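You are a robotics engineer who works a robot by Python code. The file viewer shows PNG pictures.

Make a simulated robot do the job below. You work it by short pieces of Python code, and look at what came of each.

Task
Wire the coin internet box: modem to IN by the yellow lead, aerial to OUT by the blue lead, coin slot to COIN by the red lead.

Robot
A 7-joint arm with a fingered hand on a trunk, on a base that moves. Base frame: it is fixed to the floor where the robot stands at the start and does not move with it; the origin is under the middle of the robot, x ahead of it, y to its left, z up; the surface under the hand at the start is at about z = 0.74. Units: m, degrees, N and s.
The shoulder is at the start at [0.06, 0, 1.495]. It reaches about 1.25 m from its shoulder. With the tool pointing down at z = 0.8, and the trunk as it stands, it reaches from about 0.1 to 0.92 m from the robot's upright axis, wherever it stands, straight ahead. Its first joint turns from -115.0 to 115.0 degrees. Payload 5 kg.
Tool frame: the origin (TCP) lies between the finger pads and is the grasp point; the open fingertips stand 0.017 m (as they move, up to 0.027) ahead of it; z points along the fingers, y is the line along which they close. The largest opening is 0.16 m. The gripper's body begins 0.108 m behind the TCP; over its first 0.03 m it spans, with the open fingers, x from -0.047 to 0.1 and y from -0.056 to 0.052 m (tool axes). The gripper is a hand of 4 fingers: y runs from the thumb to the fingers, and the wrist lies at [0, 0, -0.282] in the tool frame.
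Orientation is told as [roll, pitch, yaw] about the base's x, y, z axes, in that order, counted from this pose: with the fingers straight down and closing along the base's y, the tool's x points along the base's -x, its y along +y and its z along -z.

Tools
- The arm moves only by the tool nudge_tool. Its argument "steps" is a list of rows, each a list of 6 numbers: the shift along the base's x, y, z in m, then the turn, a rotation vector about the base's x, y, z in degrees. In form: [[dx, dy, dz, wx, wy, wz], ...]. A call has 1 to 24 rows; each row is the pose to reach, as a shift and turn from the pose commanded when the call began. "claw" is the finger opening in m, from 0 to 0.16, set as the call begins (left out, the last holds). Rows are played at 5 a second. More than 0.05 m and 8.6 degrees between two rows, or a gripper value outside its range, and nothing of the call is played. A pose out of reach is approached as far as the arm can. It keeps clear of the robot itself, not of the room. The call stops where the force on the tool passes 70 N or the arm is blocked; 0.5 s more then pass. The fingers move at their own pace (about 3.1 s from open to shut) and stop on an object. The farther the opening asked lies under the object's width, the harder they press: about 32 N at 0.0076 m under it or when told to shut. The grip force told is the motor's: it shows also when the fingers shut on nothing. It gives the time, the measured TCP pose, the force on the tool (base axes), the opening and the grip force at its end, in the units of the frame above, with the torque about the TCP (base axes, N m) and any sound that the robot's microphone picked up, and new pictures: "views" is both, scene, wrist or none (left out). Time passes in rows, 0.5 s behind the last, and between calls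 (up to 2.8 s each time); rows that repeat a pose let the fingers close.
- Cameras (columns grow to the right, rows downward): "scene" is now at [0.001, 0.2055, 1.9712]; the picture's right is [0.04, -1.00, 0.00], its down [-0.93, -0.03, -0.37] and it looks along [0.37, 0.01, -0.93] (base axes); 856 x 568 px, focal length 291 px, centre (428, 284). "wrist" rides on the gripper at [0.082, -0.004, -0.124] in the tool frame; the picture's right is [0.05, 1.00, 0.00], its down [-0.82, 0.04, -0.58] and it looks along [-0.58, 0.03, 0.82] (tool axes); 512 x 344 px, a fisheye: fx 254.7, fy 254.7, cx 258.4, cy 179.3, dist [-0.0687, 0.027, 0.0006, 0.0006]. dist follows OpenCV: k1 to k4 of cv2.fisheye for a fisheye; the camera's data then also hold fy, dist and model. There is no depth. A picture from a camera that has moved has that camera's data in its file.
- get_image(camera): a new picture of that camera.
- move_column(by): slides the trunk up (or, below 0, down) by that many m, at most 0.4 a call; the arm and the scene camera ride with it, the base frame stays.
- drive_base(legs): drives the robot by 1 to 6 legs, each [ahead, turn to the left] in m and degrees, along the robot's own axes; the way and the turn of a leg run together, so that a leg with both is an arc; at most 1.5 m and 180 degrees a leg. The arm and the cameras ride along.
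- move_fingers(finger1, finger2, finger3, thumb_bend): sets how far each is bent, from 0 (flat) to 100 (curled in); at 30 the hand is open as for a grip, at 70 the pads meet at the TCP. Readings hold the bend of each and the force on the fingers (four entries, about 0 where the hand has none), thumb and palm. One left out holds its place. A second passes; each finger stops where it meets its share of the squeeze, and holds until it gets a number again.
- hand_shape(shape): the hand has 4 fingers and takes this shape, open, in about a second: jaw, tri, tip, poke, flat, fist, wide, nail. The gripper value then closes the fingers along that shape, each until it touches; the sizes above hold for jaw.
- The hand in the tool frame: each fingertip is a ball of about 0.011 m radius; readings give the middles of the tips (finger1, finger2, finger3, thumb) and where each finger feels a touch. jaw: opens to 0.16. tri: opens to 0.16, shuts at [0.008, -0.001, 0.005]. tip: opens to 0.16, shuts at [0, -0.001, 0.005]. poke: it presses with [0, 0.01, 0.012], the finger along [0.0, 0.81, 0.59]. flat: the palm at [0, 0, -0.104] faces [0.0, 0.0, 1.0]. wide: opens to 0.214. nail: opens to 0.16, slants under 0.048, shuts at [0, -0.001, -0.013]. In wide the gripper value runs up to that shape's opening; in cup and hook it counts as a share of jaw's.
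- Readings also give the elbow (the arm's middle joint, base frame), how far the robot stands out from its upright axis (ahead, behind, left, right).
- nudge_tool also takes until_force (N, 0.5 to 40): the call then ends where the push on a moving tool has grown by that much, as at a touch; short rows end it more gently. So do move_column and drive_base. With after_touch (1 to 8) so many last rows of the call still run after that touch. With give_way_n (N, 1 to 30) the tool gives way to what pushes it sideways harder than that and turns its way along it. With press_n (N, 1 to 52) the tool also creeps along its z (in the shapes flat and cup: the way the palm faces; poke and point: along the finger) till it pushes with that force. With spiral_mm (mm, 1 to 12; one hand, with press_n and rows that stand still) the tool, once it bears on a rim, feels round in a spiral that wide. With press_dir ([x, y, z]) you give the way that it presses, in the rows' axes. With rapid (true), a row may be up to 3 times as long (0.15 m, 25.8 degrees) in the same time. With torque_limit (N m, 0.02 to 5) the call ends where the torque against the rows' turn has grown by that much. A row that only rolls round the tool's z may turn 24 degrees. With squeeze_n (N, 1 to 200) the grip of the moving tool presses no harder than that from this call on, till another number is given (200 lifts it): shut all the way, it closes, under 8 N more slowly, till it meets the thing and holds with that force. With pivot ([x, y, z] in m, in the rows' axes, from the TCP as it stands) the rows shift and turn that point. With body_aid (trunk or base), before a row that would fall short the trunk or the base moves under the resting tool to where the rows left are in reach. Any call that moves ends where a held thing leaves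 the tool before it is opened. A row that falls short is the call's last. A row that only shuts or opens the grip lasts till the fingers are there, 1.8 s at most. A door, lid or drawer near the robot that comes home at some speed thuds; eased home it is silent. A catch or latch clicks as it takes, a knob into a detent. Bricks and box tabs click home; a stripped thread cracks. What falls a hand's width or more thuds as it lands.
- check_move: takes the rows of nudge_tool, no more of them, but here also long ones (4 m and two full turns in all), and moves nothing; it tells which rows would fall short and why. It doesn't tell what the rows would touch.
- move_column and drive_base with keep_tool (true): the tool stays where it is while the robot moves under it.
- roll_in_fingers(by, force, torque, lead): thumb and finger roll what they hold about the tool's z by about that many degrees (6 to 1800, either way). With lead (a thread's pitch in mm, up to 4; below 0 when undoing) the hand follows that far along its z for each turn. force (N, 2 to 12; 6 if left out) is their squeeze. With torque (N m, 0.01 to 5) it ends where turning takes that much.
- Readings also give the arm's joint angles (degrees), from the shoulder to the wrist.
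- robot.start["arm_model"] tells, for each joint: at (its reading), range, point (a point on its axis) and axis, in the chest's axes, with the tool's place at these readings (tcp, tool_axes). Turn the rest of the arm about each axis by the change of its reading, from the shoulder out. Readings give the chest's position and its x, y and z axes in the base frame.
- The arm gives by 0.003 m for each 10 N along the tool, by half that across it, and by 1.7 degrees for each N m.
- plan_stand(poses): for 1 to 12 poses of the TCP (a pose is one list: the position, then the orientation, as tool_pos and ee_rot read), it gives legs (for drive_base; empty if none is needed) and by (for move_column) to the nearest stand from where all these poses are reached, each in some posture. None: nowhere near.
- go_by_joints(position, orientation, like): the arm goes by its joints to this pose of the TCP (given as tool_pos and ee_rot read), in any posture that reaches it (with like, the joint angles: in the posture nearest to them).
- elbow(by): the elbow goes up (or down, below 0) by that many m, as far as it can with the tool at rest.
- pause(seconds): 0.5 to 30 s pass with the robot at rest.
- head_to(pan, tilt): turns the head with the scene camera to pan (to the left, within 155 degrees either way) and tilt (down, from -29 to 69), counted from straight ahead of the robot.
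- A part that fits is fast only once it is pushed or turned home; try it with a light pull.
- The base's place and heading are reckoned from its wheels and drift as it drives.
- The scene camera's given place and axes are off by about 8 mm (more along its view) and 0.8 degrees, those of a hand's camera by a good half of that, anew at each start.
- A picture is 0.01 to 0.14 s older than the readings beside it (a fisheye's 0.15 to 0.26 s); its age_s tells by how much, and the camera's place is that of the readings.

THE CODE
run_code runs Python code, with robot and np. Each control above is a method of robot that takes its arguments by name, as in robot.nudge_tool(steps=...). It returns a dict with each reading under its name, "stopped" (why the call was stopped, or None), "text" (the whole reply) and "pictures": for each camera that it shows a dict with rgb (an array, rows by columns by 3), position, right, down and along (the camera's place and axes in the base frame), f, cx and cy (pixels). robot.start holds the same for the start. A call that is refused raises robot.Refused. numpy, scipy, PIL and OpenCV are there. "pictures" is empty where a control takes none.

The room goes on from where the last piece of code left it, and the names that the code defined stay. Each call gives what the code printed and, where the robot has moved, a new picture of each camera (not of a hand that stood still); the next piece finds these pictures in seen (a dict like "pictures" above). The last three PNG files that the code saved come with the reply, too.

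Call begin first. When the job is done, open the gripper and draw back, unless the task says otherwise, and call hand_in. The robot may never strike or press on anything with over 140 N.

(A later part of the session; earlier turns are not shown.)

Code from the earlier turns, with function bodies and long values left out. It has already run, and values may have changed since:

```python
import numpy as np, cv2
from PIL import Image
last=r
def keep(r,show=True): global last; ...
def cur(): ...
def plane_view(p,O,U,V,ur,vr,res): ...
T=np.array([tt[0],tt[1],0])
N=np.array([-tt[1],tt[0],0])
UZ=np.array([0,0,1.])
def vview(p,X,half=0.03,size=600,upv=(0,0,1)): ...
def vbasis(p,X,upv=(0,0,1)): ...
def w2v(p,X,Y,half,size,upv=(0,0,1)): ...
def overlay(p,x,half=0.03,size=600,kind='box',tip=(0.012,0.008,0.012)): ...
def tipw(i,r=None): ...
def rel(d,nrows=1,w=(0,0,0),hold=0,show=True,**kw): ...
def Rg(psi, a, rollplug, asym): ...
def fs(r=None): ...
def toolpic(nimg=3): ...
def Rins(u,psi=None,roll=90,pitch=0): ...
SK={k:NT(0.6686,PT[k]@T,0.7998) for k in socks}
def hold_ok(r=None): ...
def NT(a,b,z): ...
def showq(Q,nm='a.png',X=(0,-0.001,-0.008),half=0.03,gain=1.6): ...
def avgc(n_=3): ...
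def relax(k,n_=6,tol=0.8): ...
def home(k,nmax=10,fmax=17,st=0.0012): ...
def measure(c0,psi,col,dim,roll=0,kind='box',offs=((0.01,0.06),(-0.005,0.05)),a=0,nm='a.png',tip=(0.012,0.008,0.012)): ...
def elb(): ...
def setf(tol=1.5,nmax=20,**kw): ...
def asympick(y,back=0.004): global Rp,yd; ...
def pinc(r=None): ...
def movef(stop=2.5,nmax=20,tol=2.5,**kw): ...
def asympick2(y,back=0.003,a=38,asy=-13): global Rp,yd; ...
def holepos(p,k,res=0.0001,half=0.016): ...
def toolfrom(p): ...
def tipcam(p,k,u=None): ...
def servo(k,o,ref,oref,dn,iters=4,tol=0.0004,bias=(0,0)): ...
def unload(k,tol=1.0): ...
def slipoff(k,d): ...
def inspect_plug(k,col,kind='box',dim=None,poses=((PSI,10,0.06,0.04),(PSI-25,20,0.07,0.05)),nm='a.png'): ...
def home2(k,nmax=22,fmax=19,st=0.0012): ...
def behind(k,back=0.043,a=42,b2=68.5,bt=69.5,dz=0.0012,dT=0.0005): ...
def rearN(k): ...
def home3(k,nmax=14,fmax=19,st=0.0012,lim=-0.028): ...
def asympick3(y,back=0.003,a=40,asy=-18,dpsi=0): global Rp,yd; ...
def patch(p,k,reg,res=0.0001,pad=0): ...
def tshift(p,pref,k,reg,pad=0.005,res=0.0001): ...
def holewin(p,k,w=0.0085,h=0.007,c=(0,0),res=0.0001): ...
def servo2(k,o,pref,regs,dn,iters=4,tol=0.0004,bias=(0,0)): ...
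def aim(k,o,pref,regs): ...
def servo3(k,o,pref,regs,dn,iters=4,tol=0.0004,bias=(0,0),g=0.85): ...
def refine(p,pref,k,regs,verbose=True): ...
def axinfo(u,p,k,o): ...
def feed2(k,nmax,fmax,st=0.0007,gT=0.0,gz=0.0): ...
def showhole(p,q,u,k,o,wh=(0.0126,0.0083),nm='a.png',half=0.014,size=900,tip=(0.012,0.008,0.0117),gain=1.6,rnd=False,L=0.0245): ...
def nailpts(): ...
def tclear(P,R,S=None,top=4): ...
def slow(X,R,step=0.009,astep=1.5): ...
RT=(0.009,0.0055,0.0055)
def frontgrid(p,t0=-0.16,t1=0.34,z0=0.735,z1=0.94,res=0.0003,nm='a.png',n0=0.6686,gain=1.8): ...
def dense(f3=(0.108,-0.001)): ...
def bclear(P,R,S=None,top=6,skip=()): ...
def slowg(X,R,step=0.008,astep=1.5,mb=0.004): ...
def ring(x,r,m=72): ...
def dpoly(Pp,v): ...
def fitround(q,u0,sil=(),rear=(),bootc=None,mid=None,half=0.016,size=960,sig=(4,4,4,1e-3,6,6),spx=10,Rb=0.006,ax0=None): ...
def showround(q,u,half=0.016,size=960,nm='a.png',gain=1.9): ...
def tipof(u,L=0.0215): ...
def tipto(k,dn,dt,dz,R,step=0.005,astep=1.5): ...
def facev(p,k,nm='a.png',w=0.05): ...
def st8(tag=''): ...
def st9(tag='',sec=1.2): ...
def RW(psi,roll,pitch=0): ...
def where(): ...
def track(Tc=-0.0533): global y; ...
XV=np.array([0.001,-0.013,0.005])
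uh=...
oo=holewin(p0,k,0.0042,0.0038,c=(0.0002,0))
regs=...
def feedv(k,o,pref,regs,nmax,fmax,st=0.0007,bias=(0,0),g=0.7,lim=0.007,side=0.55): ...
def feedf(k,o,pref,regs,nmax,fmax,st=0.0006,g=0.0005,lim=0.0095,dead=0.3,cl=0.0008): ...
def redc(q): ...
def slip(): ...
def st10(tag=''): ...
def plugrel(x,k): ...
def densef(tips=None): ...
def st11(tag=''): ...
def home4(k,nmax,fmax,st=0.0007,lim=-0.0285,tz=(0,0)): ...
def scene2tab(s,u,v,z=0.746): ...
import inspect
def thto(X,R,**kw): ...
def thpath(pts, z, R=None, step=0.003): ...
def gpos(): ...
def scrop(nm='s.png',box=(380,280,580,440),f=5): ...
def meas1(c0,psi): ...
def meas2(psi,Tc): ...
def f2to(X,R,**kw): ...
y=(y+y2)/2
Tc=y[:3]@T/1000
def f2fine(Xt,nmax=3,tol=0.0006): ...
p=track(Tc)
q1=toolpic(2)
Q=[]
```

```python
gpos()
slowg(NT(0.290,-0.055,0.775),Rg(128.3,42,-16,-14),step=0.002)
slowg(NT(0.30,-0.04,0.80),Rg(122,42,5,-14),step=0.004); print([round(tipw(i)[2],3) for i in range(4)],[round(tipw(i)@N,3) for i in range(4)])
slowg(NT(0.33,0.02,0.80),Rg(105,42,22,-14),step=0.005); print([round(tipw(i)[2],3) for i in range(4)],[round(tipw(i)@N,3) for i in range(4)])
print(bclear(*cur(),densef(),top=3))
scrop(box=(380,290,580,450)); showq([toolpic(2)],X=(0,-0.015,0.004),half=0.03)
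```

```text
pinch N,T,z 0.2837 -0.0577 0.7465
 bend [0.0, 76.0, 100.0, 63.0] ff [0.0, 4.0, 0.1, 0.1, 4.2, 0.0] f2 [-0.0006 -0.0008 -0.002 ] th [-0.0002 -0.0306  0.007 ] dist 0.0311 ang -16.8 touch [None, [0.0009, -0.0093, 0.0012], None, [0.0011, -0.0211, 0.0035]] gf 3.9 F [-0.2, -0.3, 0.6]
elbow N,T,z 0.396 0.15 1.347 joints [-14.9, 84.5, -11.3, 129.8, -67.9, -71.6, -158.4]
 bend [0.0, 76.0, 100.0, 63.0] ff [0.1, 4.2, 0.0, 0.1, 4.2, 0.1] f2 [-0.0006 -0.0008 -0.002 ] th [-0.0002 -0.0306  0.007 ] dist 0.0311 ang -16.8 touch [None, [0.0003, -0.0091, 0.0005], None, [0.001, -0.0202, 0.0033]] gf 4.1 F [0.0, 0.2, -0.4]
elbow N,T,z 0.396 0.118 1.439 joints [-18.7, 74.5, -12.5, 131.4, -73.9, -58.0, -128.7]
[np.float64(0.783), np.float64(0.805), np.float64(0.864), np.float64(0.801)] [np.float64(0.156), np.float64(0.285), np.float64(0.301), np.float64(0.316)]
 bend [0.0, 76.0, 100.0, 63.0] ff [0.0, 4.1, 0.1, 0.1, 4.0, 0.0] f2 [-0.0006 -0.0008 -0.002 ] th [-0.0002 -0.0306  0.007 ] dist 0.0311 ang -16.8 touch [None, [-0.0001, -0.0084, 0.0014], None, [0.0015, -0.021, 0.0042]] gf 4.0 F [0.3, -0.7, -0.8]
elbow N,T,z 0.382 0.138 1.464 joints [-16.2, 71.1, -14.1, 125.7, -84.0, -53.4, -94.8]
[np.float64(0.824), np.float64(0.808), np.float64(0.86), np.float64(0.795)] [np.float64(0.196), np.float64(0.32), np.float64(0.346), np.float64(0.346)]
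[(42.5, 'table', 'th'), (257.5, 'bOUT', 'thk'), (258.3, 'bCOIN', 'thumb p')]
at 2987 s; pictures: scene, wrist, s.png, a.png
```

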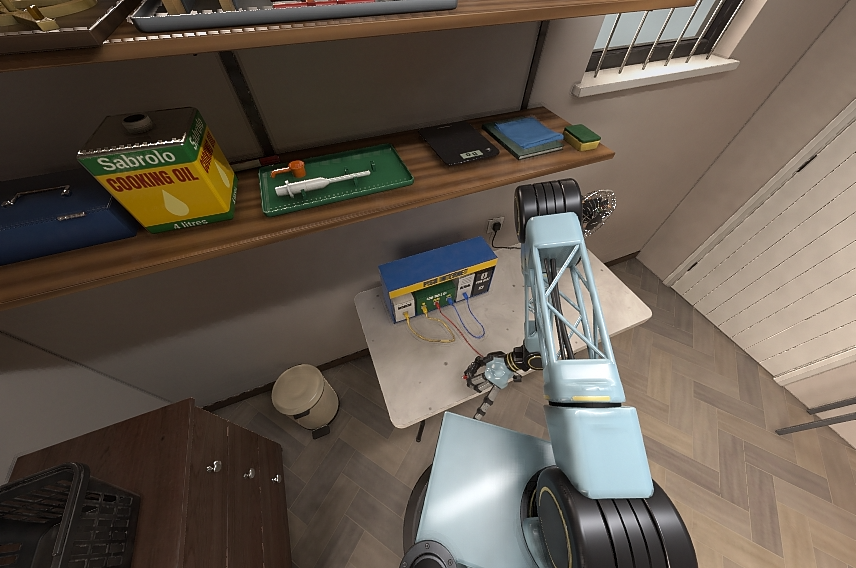

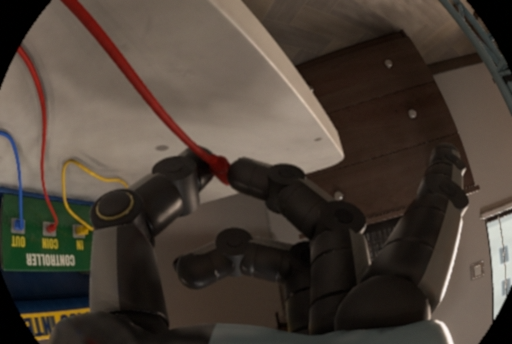

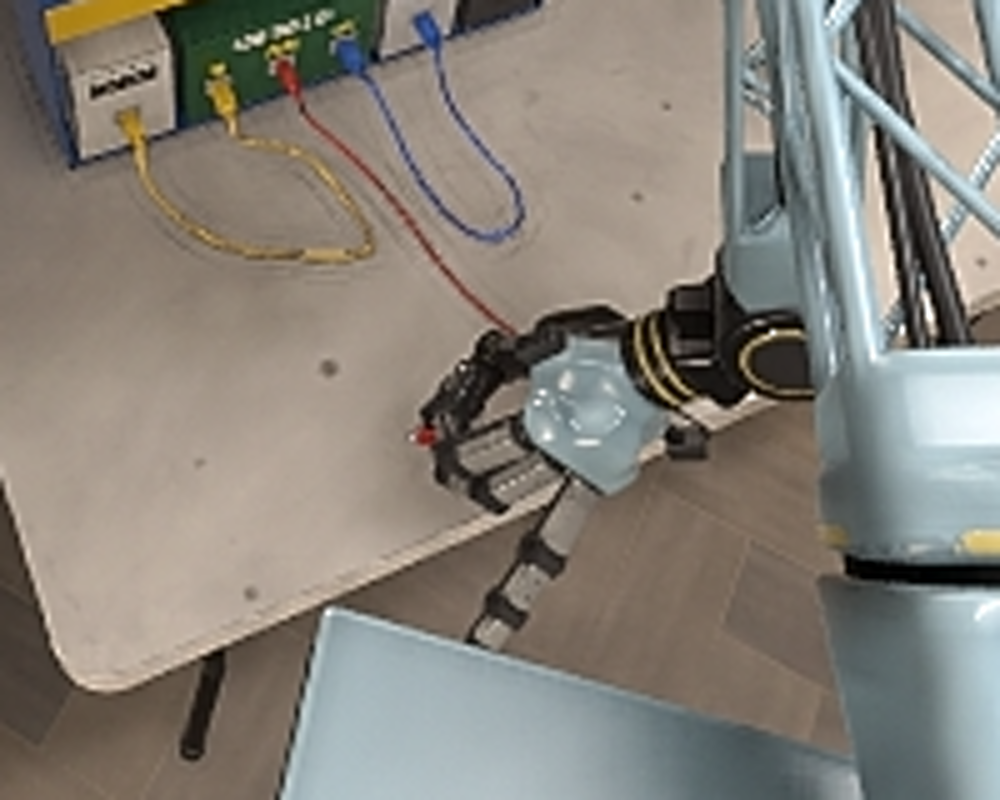

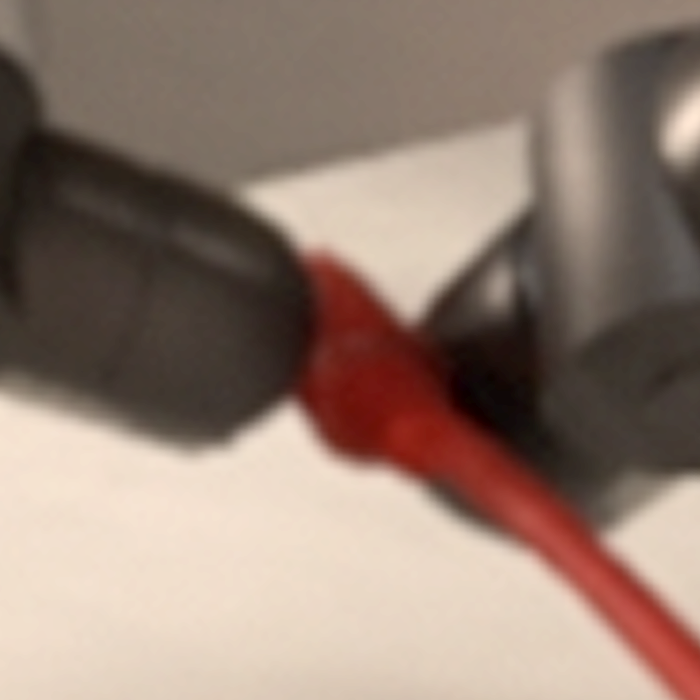

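```python
slowg(NT(0.335,0.0,0.763),Rg(112,42,14,-14),step=0.003); print([round(tipw(i)[2],3) for i in range(4)]); print(bclear(*cur(),densef(),top=2))
q1=toolpic(2)
keep(robot.move_fingers(thumb_bend=72),False); fs()
keep(robot.pause(seconds=1.5),False); fs()
keep(robot.pause(seconds=1.5),False); fs()
showq([q1,toolpic(2)],X=(0,-0.015,0.004),half=0.03)
```

```text
bend [0.0, 76.0, 100.0, 63.0] ff [0.1, 4.1, 0.0, 0.0, 4.1, 0.0] f2 [-0.0006 -0.0008 -0.002 ] th [-0.0002 -0.0306  0.007 ] dist 0.0311 ang -16.8 touch [None, [0.001, -0.0091, 0.001], None, [0.0015, -0.0207, 0.004]] gf 3.9 F [1.0, 0.2, 0.3]
elbow N,T,z 0.396 0.138 1.421 joints [-16.7, 76.0, -12.0, 123.7, -77.7, -54.1, -109.6]
[np.float64(0.768), np.float64(0.77), np.float64(0.826), np.float64(0.761)]
[(8.5, 'table', 'th'), (249.4, 'bCOIN', 'thk')]
 bend [0.0, 74.0, 100.0, 65.0] ff [0.1, 8.0, 0.1, 0.0, 7.9, 0.0] f2 [ 0.0008  0.0018 -0.0025] th [ 0.     -0.0268  0.0055] dist 0.0297 ang -15.6 touch [None, [0.0012, -0.0054, 0.0013], None, [-0.0002, -0.0165, 0.0049]] gf 8.3 F [-0.7, 0.0, 1.1]
 bend [0.0, 74.0, 100.0, 65.0] ff [0.0, 7.7, 0.1, 0.1, 7.7, 0.1] f2 [ 0.0008  0.0018 -0.0025] th [ 0.     -0.0268  0.0055] dist 0.0297 ang -15.6 touch [None, [0.0004, -0.0046, 0.0004], None, [0.0001, -0.0171, 0.0047]] gf 7.7 F [-1.1, -0.2, -0.7]
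 bend [0.0, 74.0, 100.0, 65.0] ff [0.0, 7.8, 0.1, 0.0, 7.7, 0.0] f2 [ 0.0008  0.0018 -0.0025] th [ 0.     -0.0268  0.0055] dist 0.0297 ang -15.6 touch [None, [0.0009, -0.0051, 0.0003], None, [0.0001, -0.017, 0.0043]] gf 7.3 F [1.1, 0.2, 0.0]
at 2995 s; pictures: scene, wrist, a.png
```

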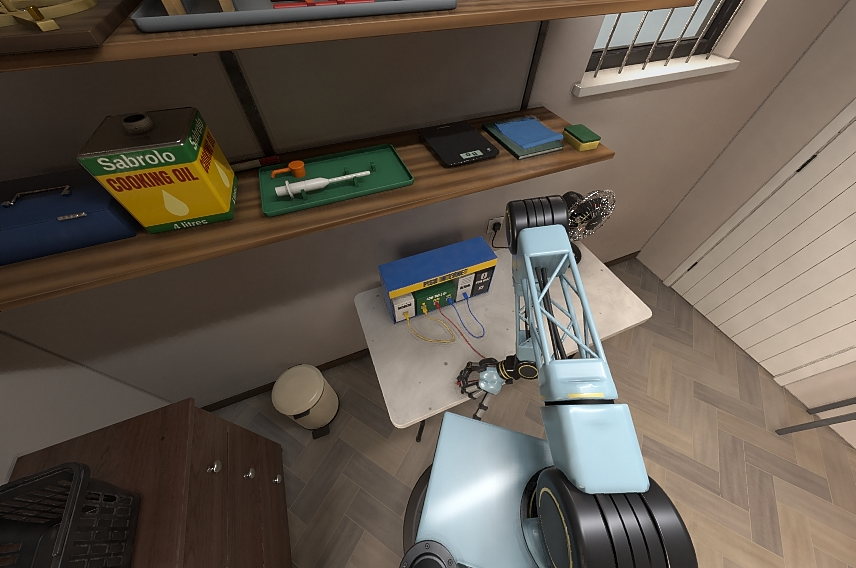

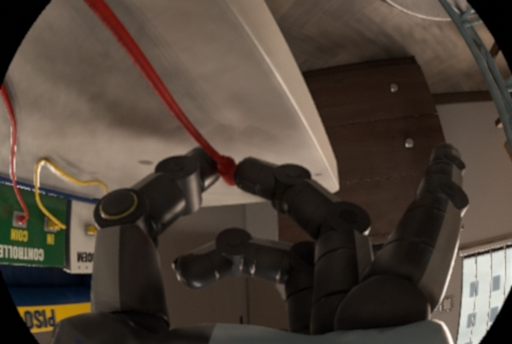

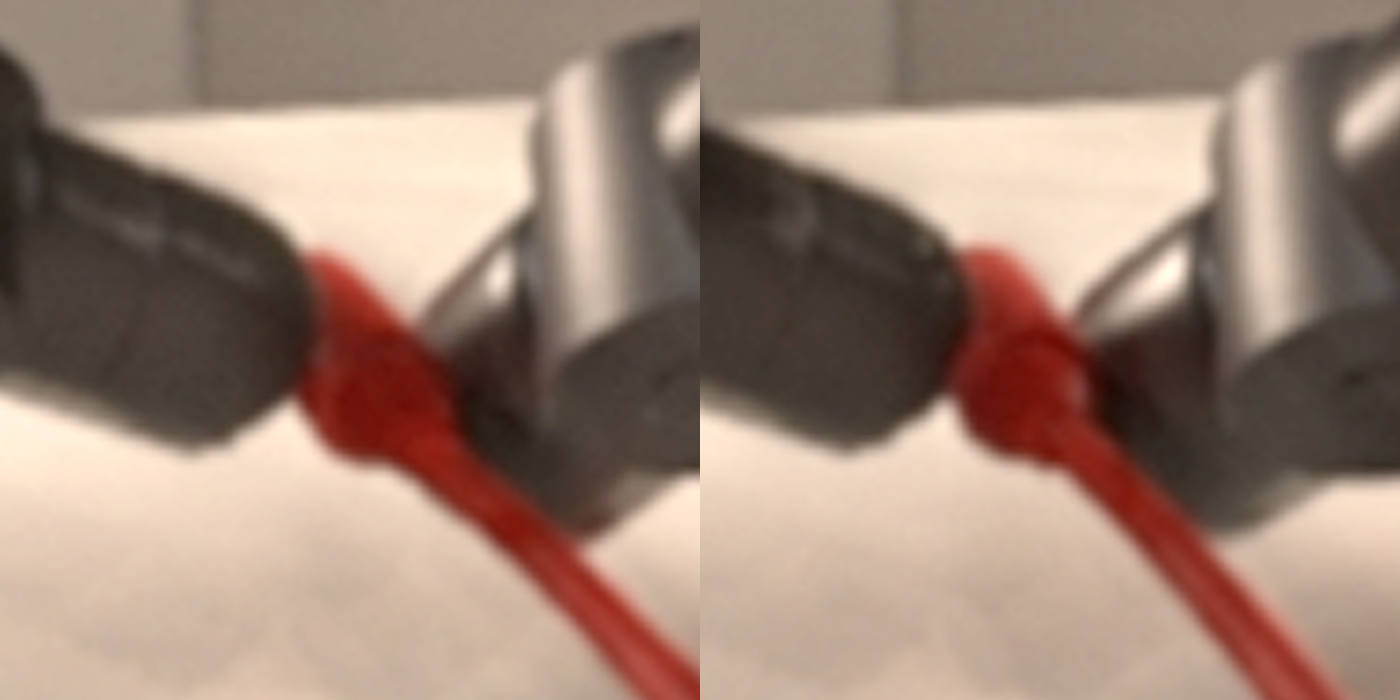

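```python
slowg(NT(0.34,0.04,0.82),Rg(105,42,20,-14),step=0.005)
slowg(NT(0.35,0.20,0.85),Rg(85,42,22,-14),step=0.008); scrop('s1.png',box=(380,280,580,440))
slowg(NT(0.39,0.35,0.84),Rg(62,42,22,-14),step=0.008); scrop('s2.png',box=(380,280,580,440))
slowg(NT(0.50,0.36,0.82),Rg(45,42,24,-14),step=0.008); scrop('s3.png',box=(380,280,580,440))
```

```text
bend [0.0, 74.0, 100.0, 65.0] ff [0.0, 7.7, 0.0, 0.0, 7.7, 0.0] f2 [ 0.0008  0.0018 -0.0025] th [ 0.     -0.0268  0.0055] dist 0.0297 ang -15.6 touch [None, [0.0019, -0.0051, 0.0014], None, [0.0004, -0.0163, 0.0044]] gf 8.3 F [-0.4, 0.5, -0.5]
elbow N,T,z 0.376 0.143 1.483 joints [-15.5, 69.2, -15.5, 125.6, -85.9, -54.7, -94.7]
 bend [0.0, 74.0, 100.0, 65.0] ff [0.1, 7.6, 0.1, 0.0, 7.7, 0.0] f2 [ 0.0008  0.0018 -0.0025] th [ 0.     -0.0268  0.0055] dist 0.0297 ang -15.6 touch [None, [0.0004, -0.0055, 0.0008], None, [0.0001, -0.017, 0.0044]] gf 7.4 F [0.4, -0.1, -0.2]
elbow N,T,z 0.326 0.223 1.506 joints [-5.0, 66.4, -21.6, 120.4, -88.9, -60.2, -79.9]
 bend [0.0, 74.0, 100.0, 65.0] ff [0.0, 7.6, 0.1, 0.0, 7.7, 0.0] f2 [ 0.0008  0.0018 -0.0025] th [ 0.     -0.0268  0.0055] dist 0.0297 ang -15.6 touch [None, [0.0009, -0.0049, 0.0014], None, [-0.0002, -0.0169, 0.0041]] gf 7.5 F [-1.1, 0.3, -0.5]
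elbow N,T,z 0.294 0.268 1.489 joints [2.0, 68.6, -22.5, 109.6, -82.3, -60.7, -63.0]
 bend [0.0, 74.0, 100.0, 65.0] ff [0.0, 7.6, 0.0, 0.0, 7.6, 0.0] f2 [ 0.0008  0.0018 -0.0025] th [ 0.     -0.0268  0.0055] dist 0.0297 ang -15.6 touch [None, [0.0019, -0.0055, 0.001], None, [0.0, -0.0169, 0.0038]] gf 7.7 F [-0.4, -0.2, 0.3]
elbow N,T,z 0.32 0.244 1.479 joints [-2.0, 69.8, -16.1, 104.5, -66.5, -51.1, -51.8]
at 3011 s; pictures: scene, wrist, s1.png, s2.png, s3.png
```

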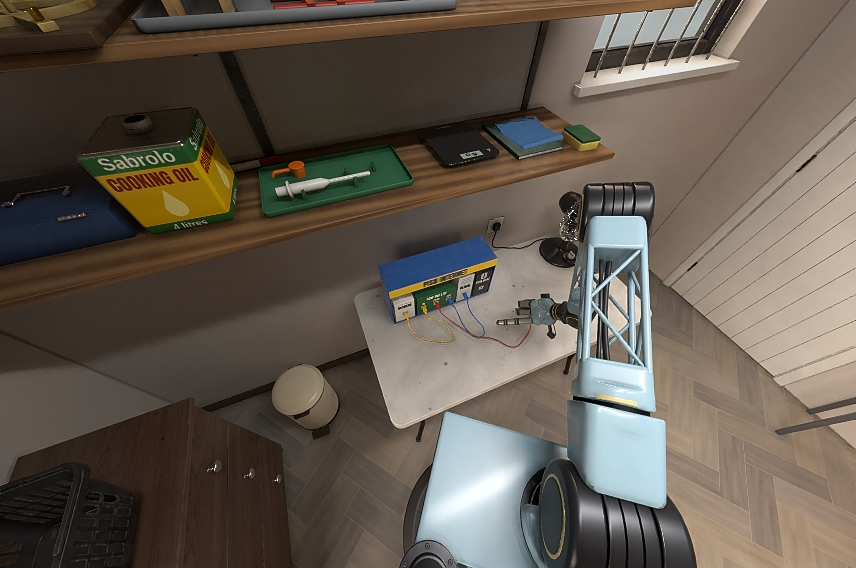

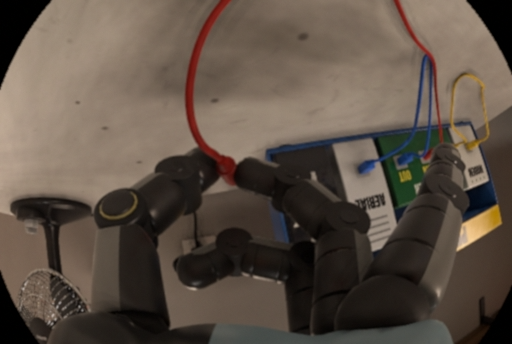

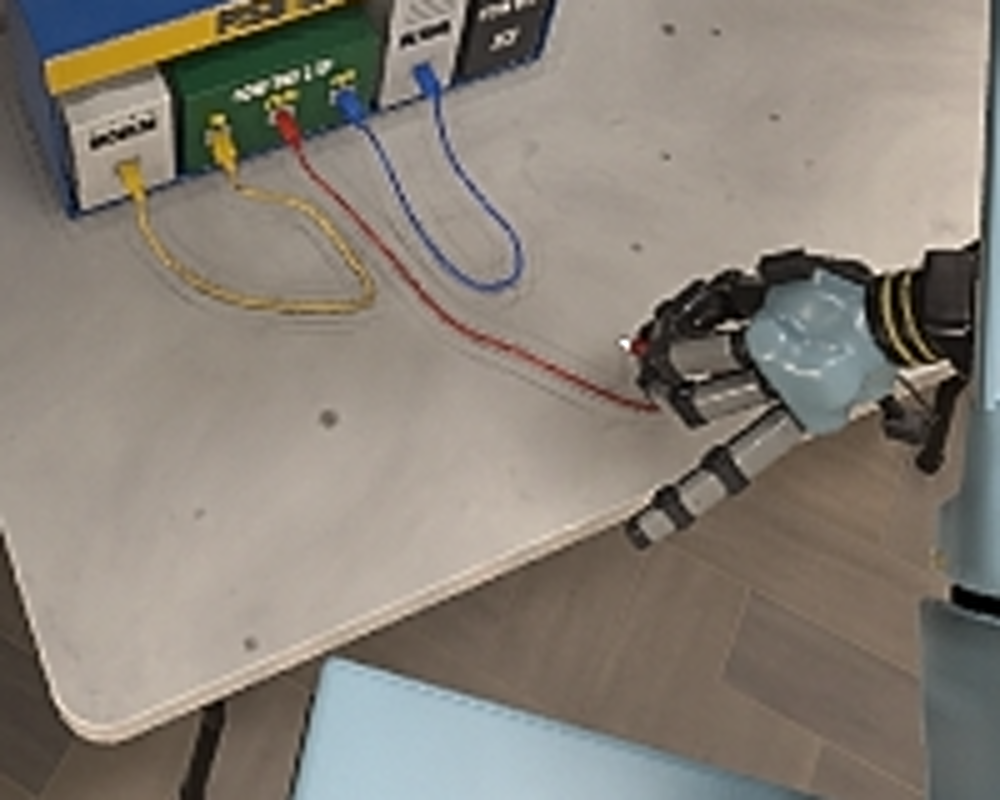

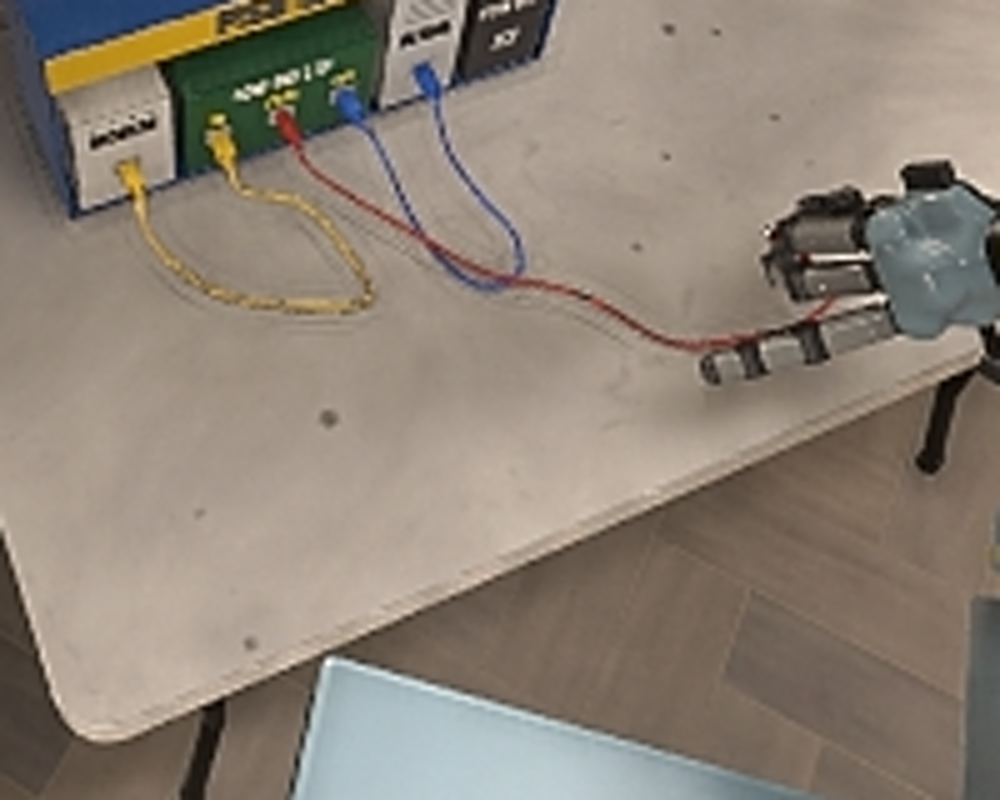

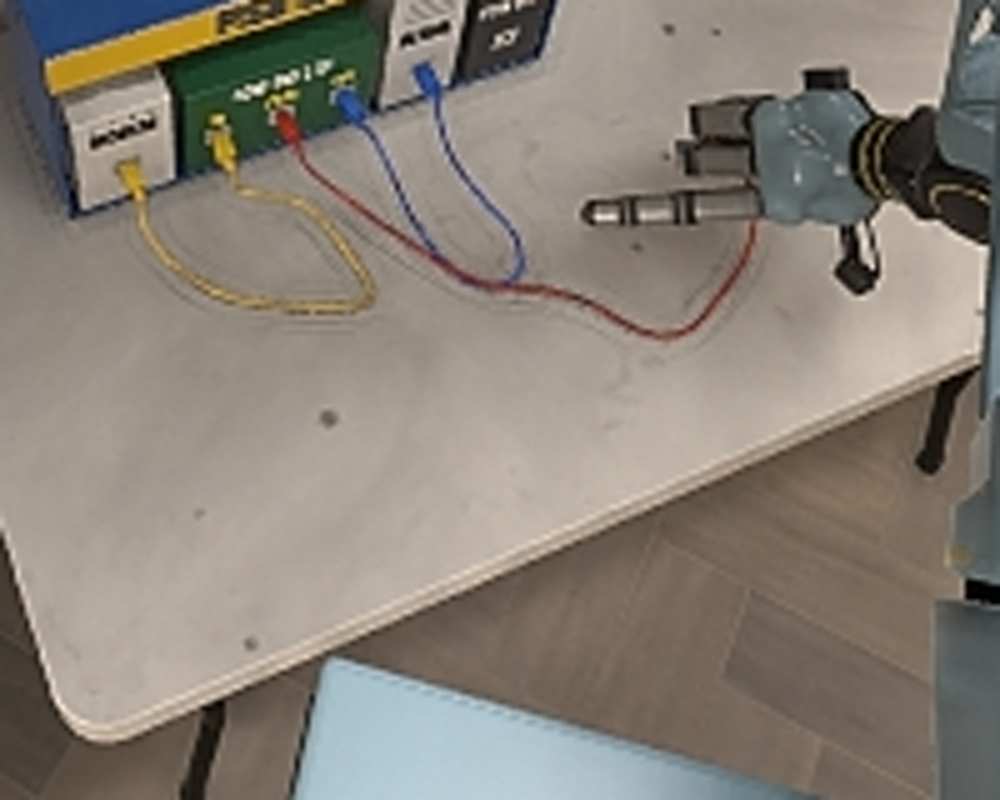

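```python
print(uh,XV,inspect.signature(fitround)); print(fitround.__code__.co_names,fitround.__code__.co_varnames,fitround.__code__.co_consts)
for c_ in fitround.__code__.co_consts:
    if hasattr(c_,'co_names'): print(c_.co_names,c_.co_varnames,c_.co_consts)
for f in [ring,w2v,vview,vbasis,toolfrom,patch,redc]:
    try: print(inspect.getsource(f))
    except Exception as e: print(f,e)
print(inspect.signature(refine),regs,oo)
tch=[]
for i in range(14):
    keep(robot.pause(seconds=0.5),False); tch.append([last['touch'][1],last['touch'][3]])
tch=np.array(tch); print(tch.mean(0)*1000,tch.std(0)*1000, tch.mean((0,1))*1000)
qq=toolpic(8); uh_prev=uh.copy()
im=vview(qq,XV,0.016,960,(-1,0,0)).astype(float); Image.fromarray(np.clip(255*(im/255*1.9)**0.9,0,255).astype(np.uint8)).save('b.png')
showround(qq,uh)
```

```text
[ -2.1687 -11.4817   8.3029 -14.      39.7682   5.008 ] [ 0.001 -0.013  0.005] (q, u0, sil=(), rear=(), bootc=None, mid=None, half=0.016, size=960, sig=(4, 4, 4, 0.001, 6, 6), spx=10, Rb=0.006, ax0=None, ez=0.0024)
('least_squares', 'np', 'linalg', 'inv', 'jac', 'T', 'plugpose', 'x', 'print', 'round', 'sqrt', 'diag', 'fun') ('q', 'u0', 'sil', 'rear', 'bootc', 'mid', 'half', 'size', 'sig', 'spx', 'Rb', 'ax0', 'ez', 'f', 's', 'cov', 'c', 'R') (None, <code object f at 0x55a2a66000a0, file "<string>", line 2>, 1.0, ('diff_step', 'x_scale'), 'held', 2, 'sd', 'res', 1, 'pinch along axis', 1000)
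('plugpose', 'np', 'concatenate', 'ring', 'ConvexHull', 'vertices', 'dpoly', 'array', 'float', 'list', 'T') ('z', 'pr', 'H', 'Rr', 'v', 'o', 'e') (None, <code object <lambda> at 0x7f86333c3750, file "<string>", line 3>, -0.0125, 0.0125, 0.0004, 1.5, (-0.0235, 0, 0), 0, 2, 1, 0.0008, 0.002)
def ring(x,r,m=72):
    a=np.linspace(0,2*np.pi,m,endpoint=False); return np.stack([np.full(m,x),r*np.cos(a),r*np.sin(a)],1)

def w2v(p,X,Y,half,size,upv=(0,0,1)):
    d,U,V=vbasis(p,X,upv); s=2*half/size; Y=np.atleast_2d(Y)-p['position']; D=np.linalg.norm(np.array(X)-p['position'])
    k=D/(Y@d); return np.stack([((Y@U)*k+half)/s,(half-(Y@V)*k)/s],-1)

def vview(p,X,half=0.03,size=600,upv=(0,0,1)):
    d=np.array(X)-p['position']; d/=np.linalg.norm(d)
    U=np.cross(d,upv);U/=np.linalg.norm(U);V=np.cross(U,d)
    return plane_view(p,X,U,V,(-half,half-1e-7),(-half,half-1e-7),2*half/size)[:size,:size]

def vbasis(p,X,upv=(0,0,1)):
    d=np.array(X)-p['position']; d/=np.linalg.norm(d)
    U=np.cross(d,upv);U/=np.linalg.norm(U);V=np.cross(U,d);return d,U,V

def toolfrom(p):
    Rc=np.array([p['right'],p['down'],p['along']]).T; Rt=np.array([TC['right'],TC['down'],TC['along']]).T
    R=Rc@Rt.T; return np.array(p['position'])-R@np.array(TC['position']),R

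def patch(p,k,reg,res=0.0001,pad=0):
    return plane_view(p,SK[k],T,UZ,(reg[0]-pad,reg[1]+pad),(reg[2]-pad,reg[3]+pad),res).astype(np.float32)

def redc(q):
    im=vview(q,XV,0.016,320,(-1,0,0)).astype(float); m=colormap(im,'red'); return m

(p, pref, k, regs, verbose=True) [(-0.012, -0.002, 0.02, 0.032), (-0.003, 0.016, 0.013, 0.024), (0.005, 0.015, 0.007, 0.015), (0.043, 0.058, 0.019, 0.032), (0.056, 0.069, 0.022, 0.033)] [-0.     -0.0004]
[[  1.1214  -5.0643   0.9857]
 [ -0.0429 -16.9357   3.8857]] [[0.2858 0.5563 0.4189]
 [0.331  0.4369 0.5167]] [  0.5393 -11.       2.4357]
at 3018 s; pictures: scene, wrist, b.png, a.png
```

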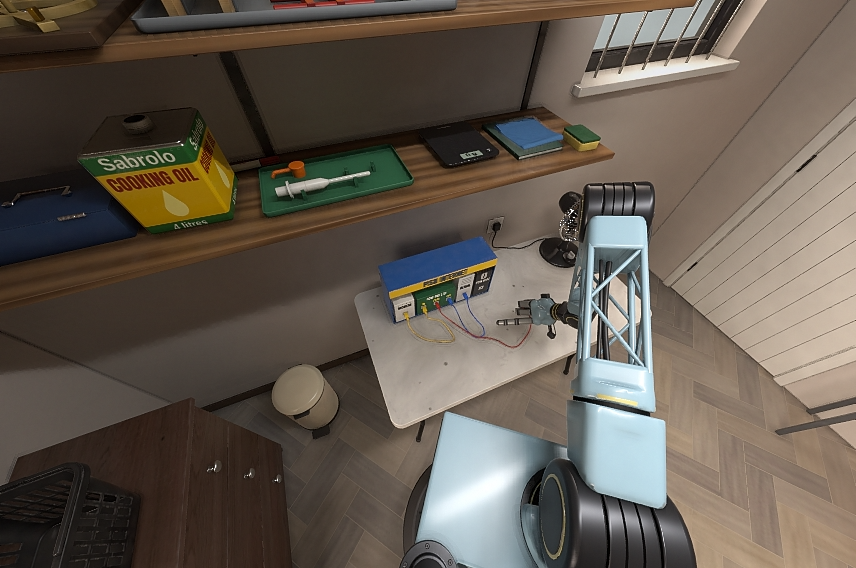

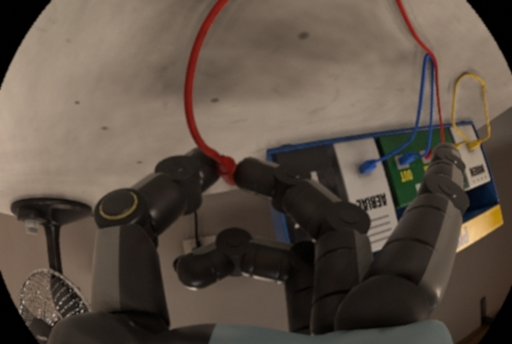

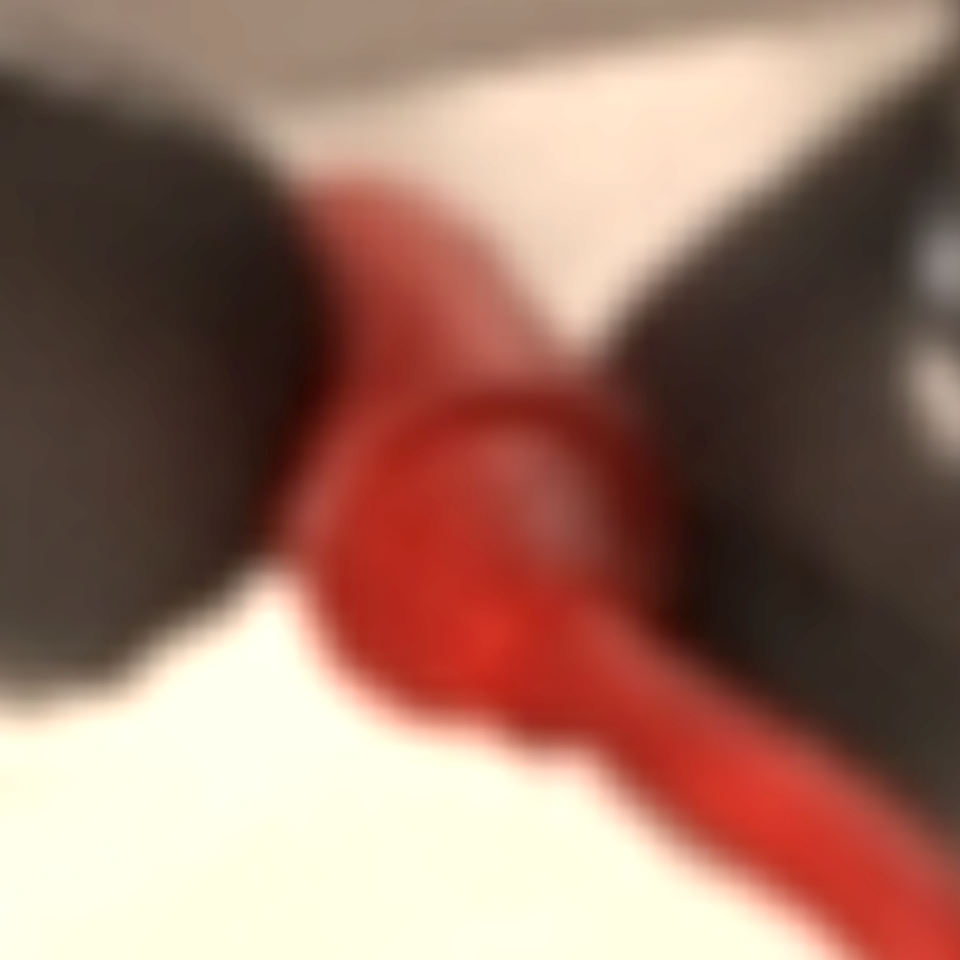

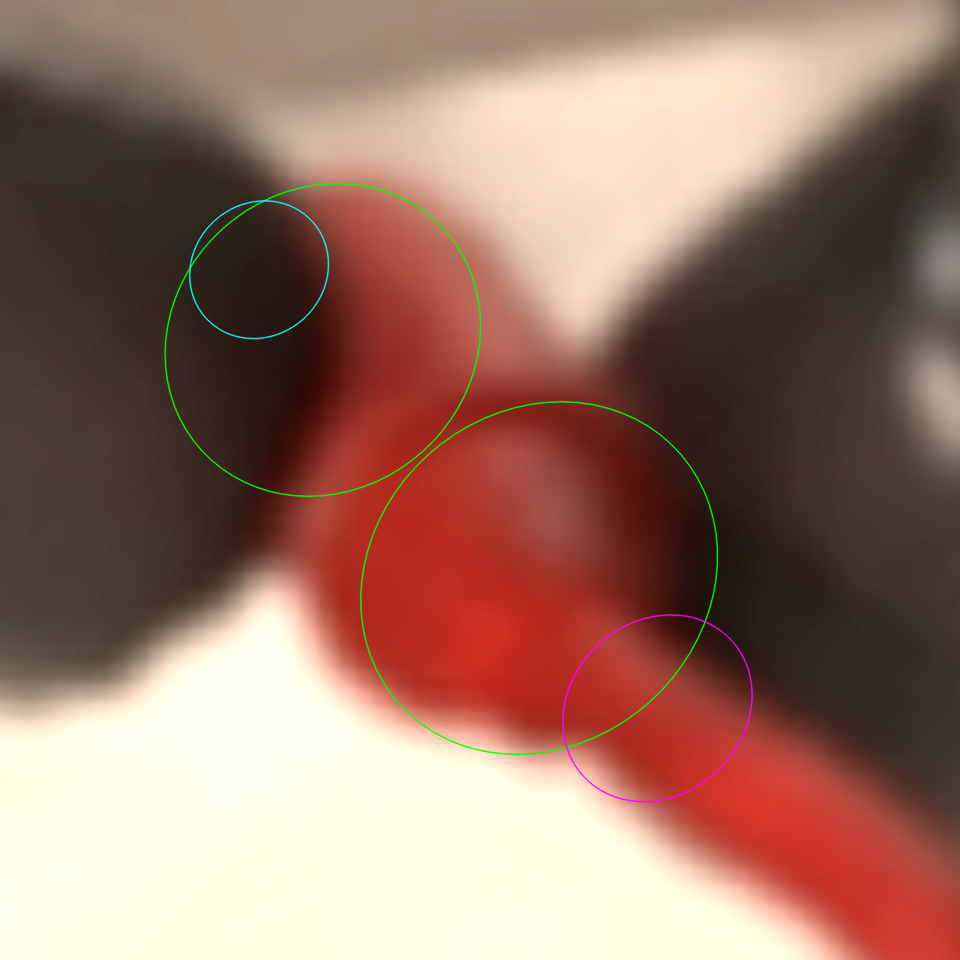

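```python
import dis
from scipy.spatial import ConvexHull
mid=tch.mean((0,1))
sil=[(330,180),(370,175),(410,185),(450,209),(485,245),(520,297),(550,345),(296,585),(320,635),(355,680),(400,712)]
rear=[(500,386),(440,396),(380,433),(335,488),(313,550),(325,625),(400,712),(440,720),(560,390),(620,424),(665,490),(678,560)]
u0=np.array([-3.2,-11.5,6.3,-14,41,1.0])
ua=fitround(qq,u0,sil=sil,rear=rear,bootc=(556,662),mid=mid,ax0=-0.0058)
print(ua); 
ua=np.array(ua); showround(qq,ua)
ub=fitround(qq,u0,sil=sil,rear=rear,bootc=(556,662),mid=mid,ax0=-0.0058,ez=0.0)
print(tipof(ua)*1000,tipof(ub)*1000)
fc=[c_ for c_ in fitround.__code__.co_consts if hasattr(c_,'co_names')][0]
s_=[ (i.opname,i.argrepr) for i in dis.get_instructions(fc)]
j=[n_ for n_,x_ in enumerate(s_) if x_[1]=='mid'][0]; print([x_[1] or x_[0] for x_ in s_[j:]])
```

```text
held [ -1.94 -10.91   7.1  -14.    40.4   -0.89] sd [0.75 0.22 1.05 0.   0.6  0.97] res [-0.2  0.3  0.3  0.2  0.3 -0.4 -1.1 -0.4 -0.1 -0.3 -0.3 -0.2 -0.1 -0.2 -0.   0.3  0.2  0.6  0.3  0.2  0.4  0.6  1.1  0.8  0.5  1.2 -0.7  0.5  0.3  0.1  0.2
  0.  -0.1 -0.3] pinch along axis [-4.9  1.   1.9]
[ -1.9434 -10.9148   7.0991 -14.      40.3975  -0.8864]
held [ -1.18 -10.79   5.94 -14.    40.65  -0.86] sd [0.75 0.22 1.05 0.   0.59 1.  ] res [-0.3  0.2  0.2  0.2  0.2 -0.5 -1.3 -0.5 -0.1 -0.4 -0.4 -0.4 -0.2 -0.3 -0.1  0.3  0.2  0.6  0.2 -0.   0.1  0.4  0.9  0.9  0.4  0.7  1.9  1.1  0.5  0.2 -0.1
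  0.  -0.1 -0.3] pinch along axis [-3.6  0.6  1.5]
[-18.3152  -7.867   20.6979] [-17.49    -7.7215  19.6078]
['mid', 'to L6', 'R', 'T', 'mid', 'c', '-', '@', 'e, o', 'e', '1', 'BINARY_SUBSCR', '0.0008', '/', 'e', '2', 'BINARY_SUBSCR', 'ez', '-', '0.0008', '/', 'BUILD_LIST', '+=', 'o', 'ax0', 'to L6', 'o, e', '0', 'BINARY_SUBSCR', 'ax0', '-', '0.002', '/', 'BUILD_LIST', '+=', 'o', 'np', 'concatenate + NULL|self', 'o, z', 'u0', '-', 'np', 'array + NULL|self', 'sig', 'CALL', '/', 'BUILD_LIST', 'CALL', 'RETURN_VALUE', 'SWAP', 'POP_TOP', 'SWAP', 'v', 'RERAISE', 'SWAP', 'POP_TOP', 'SWAP', 'v', 'RERAISE']
at 3018 s; pictures: a.png
```

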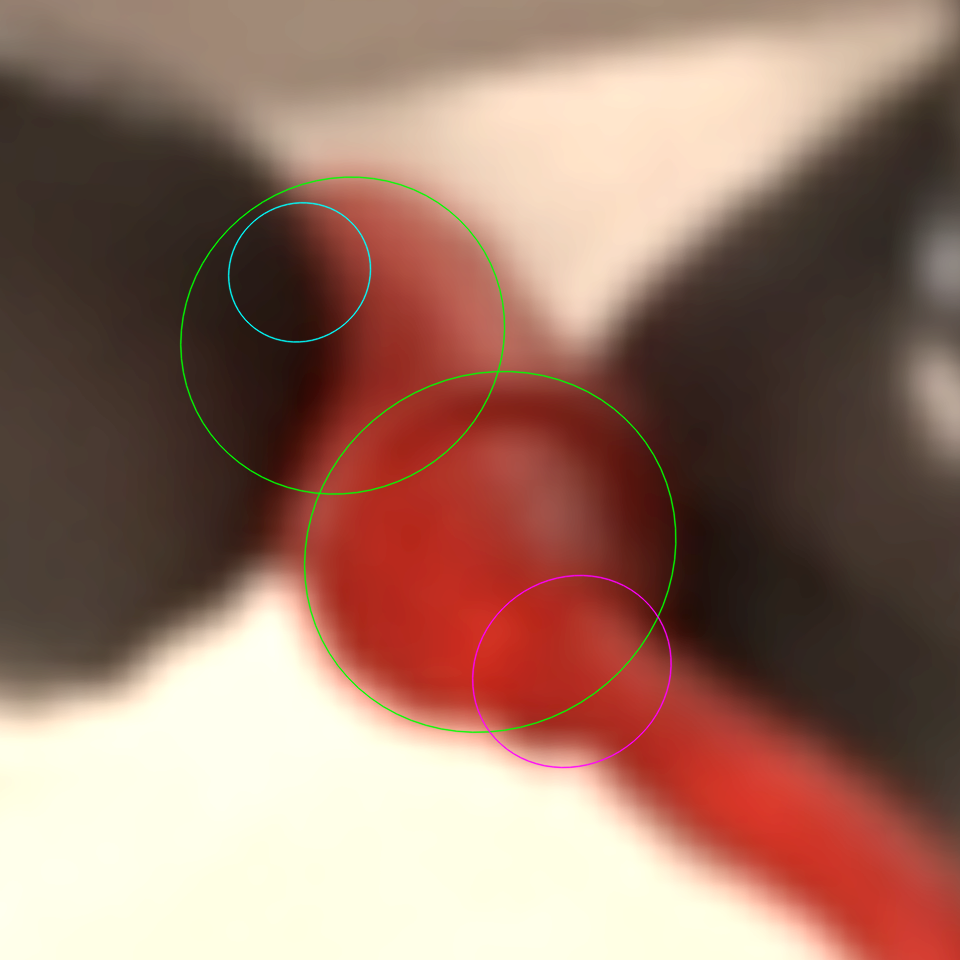

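```python
uh=ua.copy(); GP=np.array(uh[:3])/1000; k='slot'
RI=Rins(uh,roll=25)
Pz=SK[k]+N*0.005-RI@tipof(uh); print('at 5 mm entry',bclear(Pz,RI,densef(),top=6))
slowg(SK[k]-N*0.075+T*0.02+UZ*0.02,RI,step=0.006)
tipto(k,-0.025,0.012,0.02,RI); pA=avgc(6); facev(pA,k,'a.png')
tipto(k,-0.012,0.0,0.0,RI); pB=avgc(4); facev(pB,k,'b.png'); elb()
```

```text
at 5 mm entry [(8.2, 'slot', 'th'), (11.8, 'wr', 'thumb d'), (13.4, 'aer', 'pip3'), (19.0, 'pOUT', 'f1'), (21.6, 'bOUT', 'f1'), (24.8, 'ctrl', 'f1')]
 bend [0.0, 74.0, 100.0, 65.0] ff [0.0, 7.5, 0.0, 0.0, 7.6, 0.1] f2 [ 0.0008  0.0018 -0.0025] th [ 0.     -0.0268  0.0055] dist 0.0297 ang -15.6 touch [None, [0.0009, -0.0056, 0.0008], None, [0.0006, -0.0171, 0.004]] gf 7.4 F [-0.3, 0.2, 1.0]
elbow N,T,z 0.358 0.181 1.485 joints [-10.1, 68.5, -11.0, 103.5, -55.3, -41.9, -47.4]
[(31.6, 'wr', 'th'), (38.2, 'slot', 'th'), (44.7, 'band', 'pip3')]
 tip rel socket N,T,z mm -25.2 11.8 20.0  F N,T,z 0.0 -0.0 -0.2  M -0.01 0.01 0.03 ff [0.0, 7.5, 0.1, 0.0, 7.6, 0.1] snd []
[(25.2, 'slot', 'th'), (25.4, 'bOUT', 'f1'), (25.8, 'wr', 'thumb d')]
 tip rel socket N,T,z mm -9.7 -0.2 1.2  F N,T,z -0.1 0.2 -0.2  M -0.01 0.03 -0.01 ff [0.0, 7.5, 0.0, 0.1, 7.7, 0.0] snd []
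elbow N,T,z 0.372 0.168 1.46 joints [-12.3, 71.3, -9.3, 98.1, -54.4, -38.7, -45.4]
at 3027 s; pictures: scene, wrist, a.png, b.png
```

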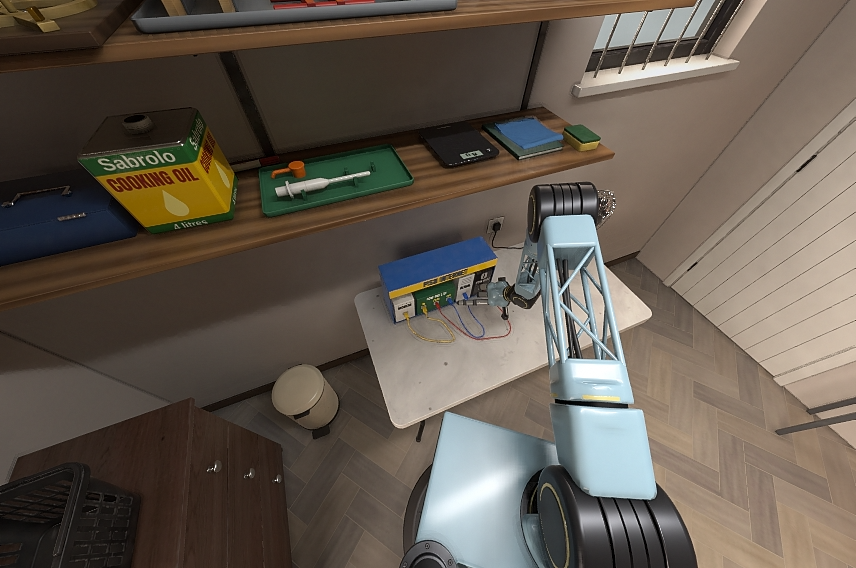

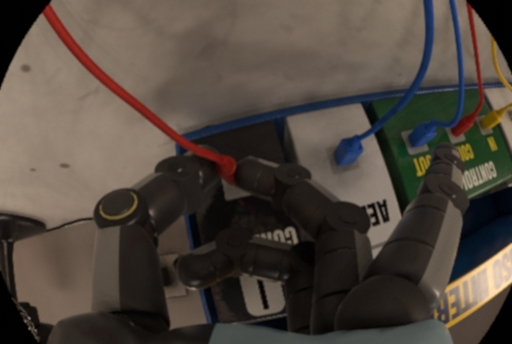

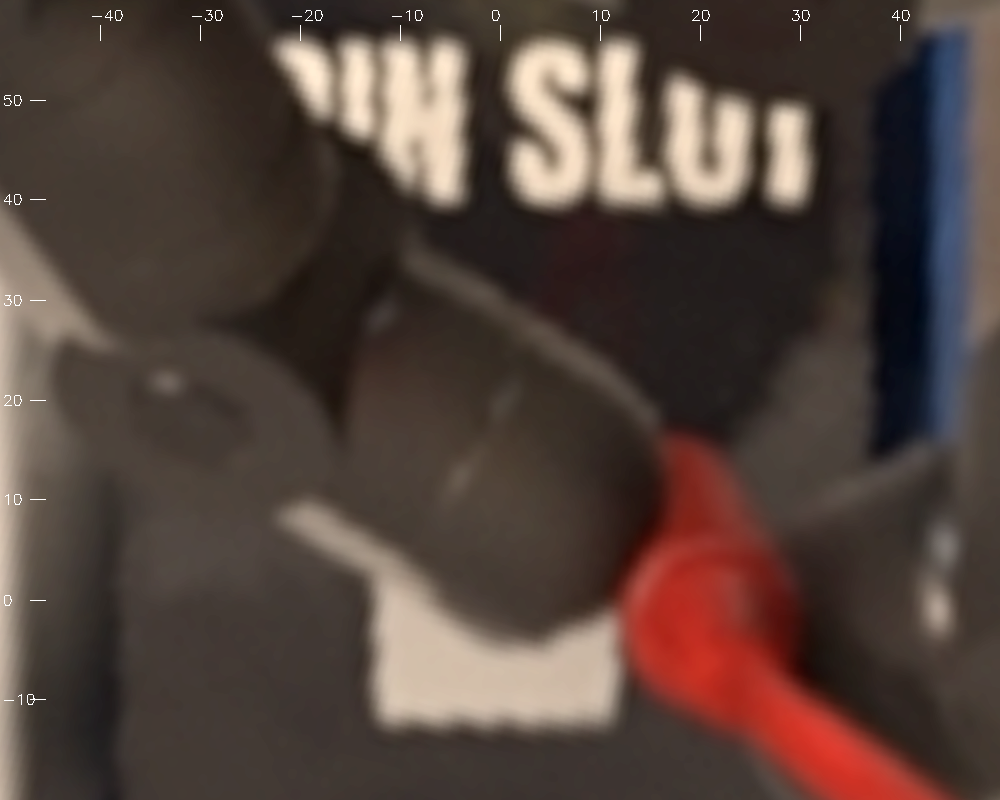

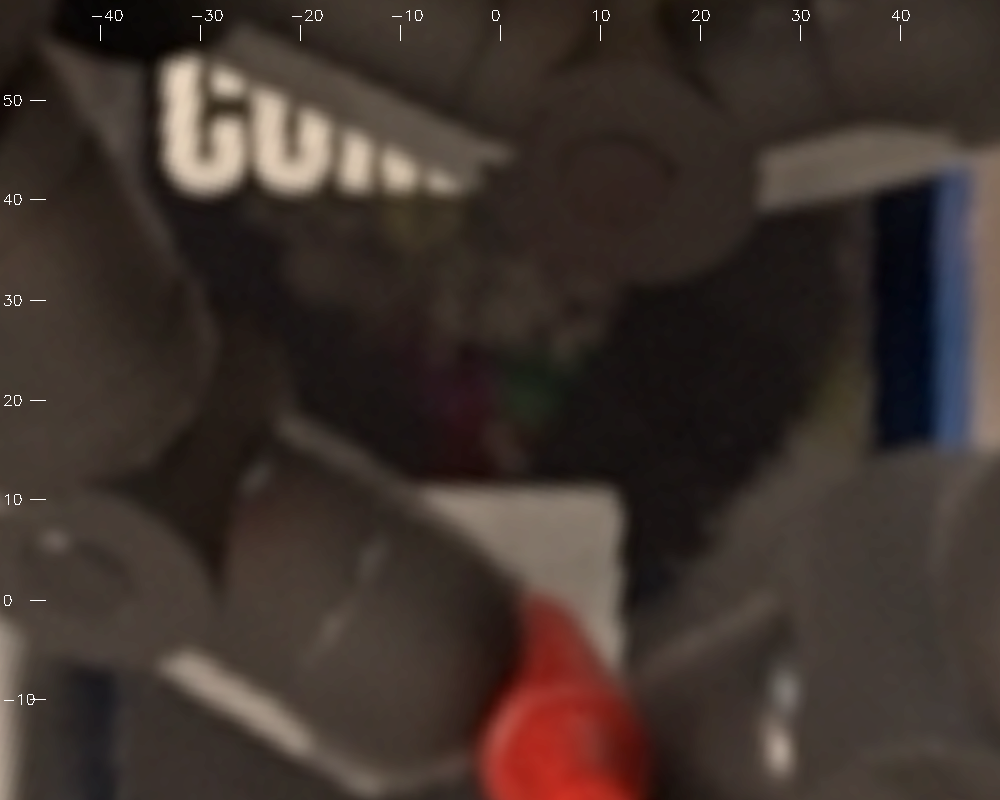

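```python
tipto(k,-0.013,-0.004,-0.013,RI); p0=avgc(8); 
v1=plane_view(p0,SK[k],T,UZ,(-0.02,0.02),(-0.016,0.02),0.00005)
oo=holewin(p0,k,w=0.0055,h=0.0048)
tipto(k,-0.013,0.002,0.032,RI); p0b=avgc(8)
v2=plane_view(p0b,SK[k],T,UZ,(-0.02,0.02),(-0.016,0.02),0.00005)
oob=holewin(p0b,k,w=0.0065,h=0.0055)
def mk(v,o):
    v=np.clip(255*(v/255*1.7)**0.9,0,255).astype(np.uint8).copy(); c=(int((o[0]+0.02)/0.00005),int((0.02-o[1])/0.00005))
    cv2.circle(v,c,55,(0,255,0),1); cv2.rectangle(v,(c[0]-240,c[1]-240),(c[0]+240,c[1]+240),(0,255,0),1); return v
Image.fromarray(np.hstack([mk(v1,oo),mk(v2,oob)])).save('a.png')
```

```text
[(15.2, 'bOUT', 'f1'), (21.6, 'pOUT', 'f1'), (26.2, 'slot', 'th')]
 tip rel socket N,T,z mm -13.5 -2.7 -15.3  F N,T,z -0.3 -0.0 0.1  M 0.03 -0.0 0.02 ff [0.0, 7.5, 0.1, 0.0, 7.6, 0.0] snd []
slot hole [-0.47 -0.  ] size 6.0 5.9
[(25.4, 'wr', 'th'), (26.2, 'slot', 'th'), (27.8, 'band', 'pip3')]
 tip rel socket N,T,z mm -14.8 1.6 33.3  F N,T,z -0.0 0.3 -0.4  M -0.02 0.01 -0.02 ff [0.0, 7.6, 0.0, 0.0, 7.5, 0.0] snd []
slot hole [0.54 0.51] size 6.3 6.3
at 3032 s; pictures: scene, wrist, a.png
```

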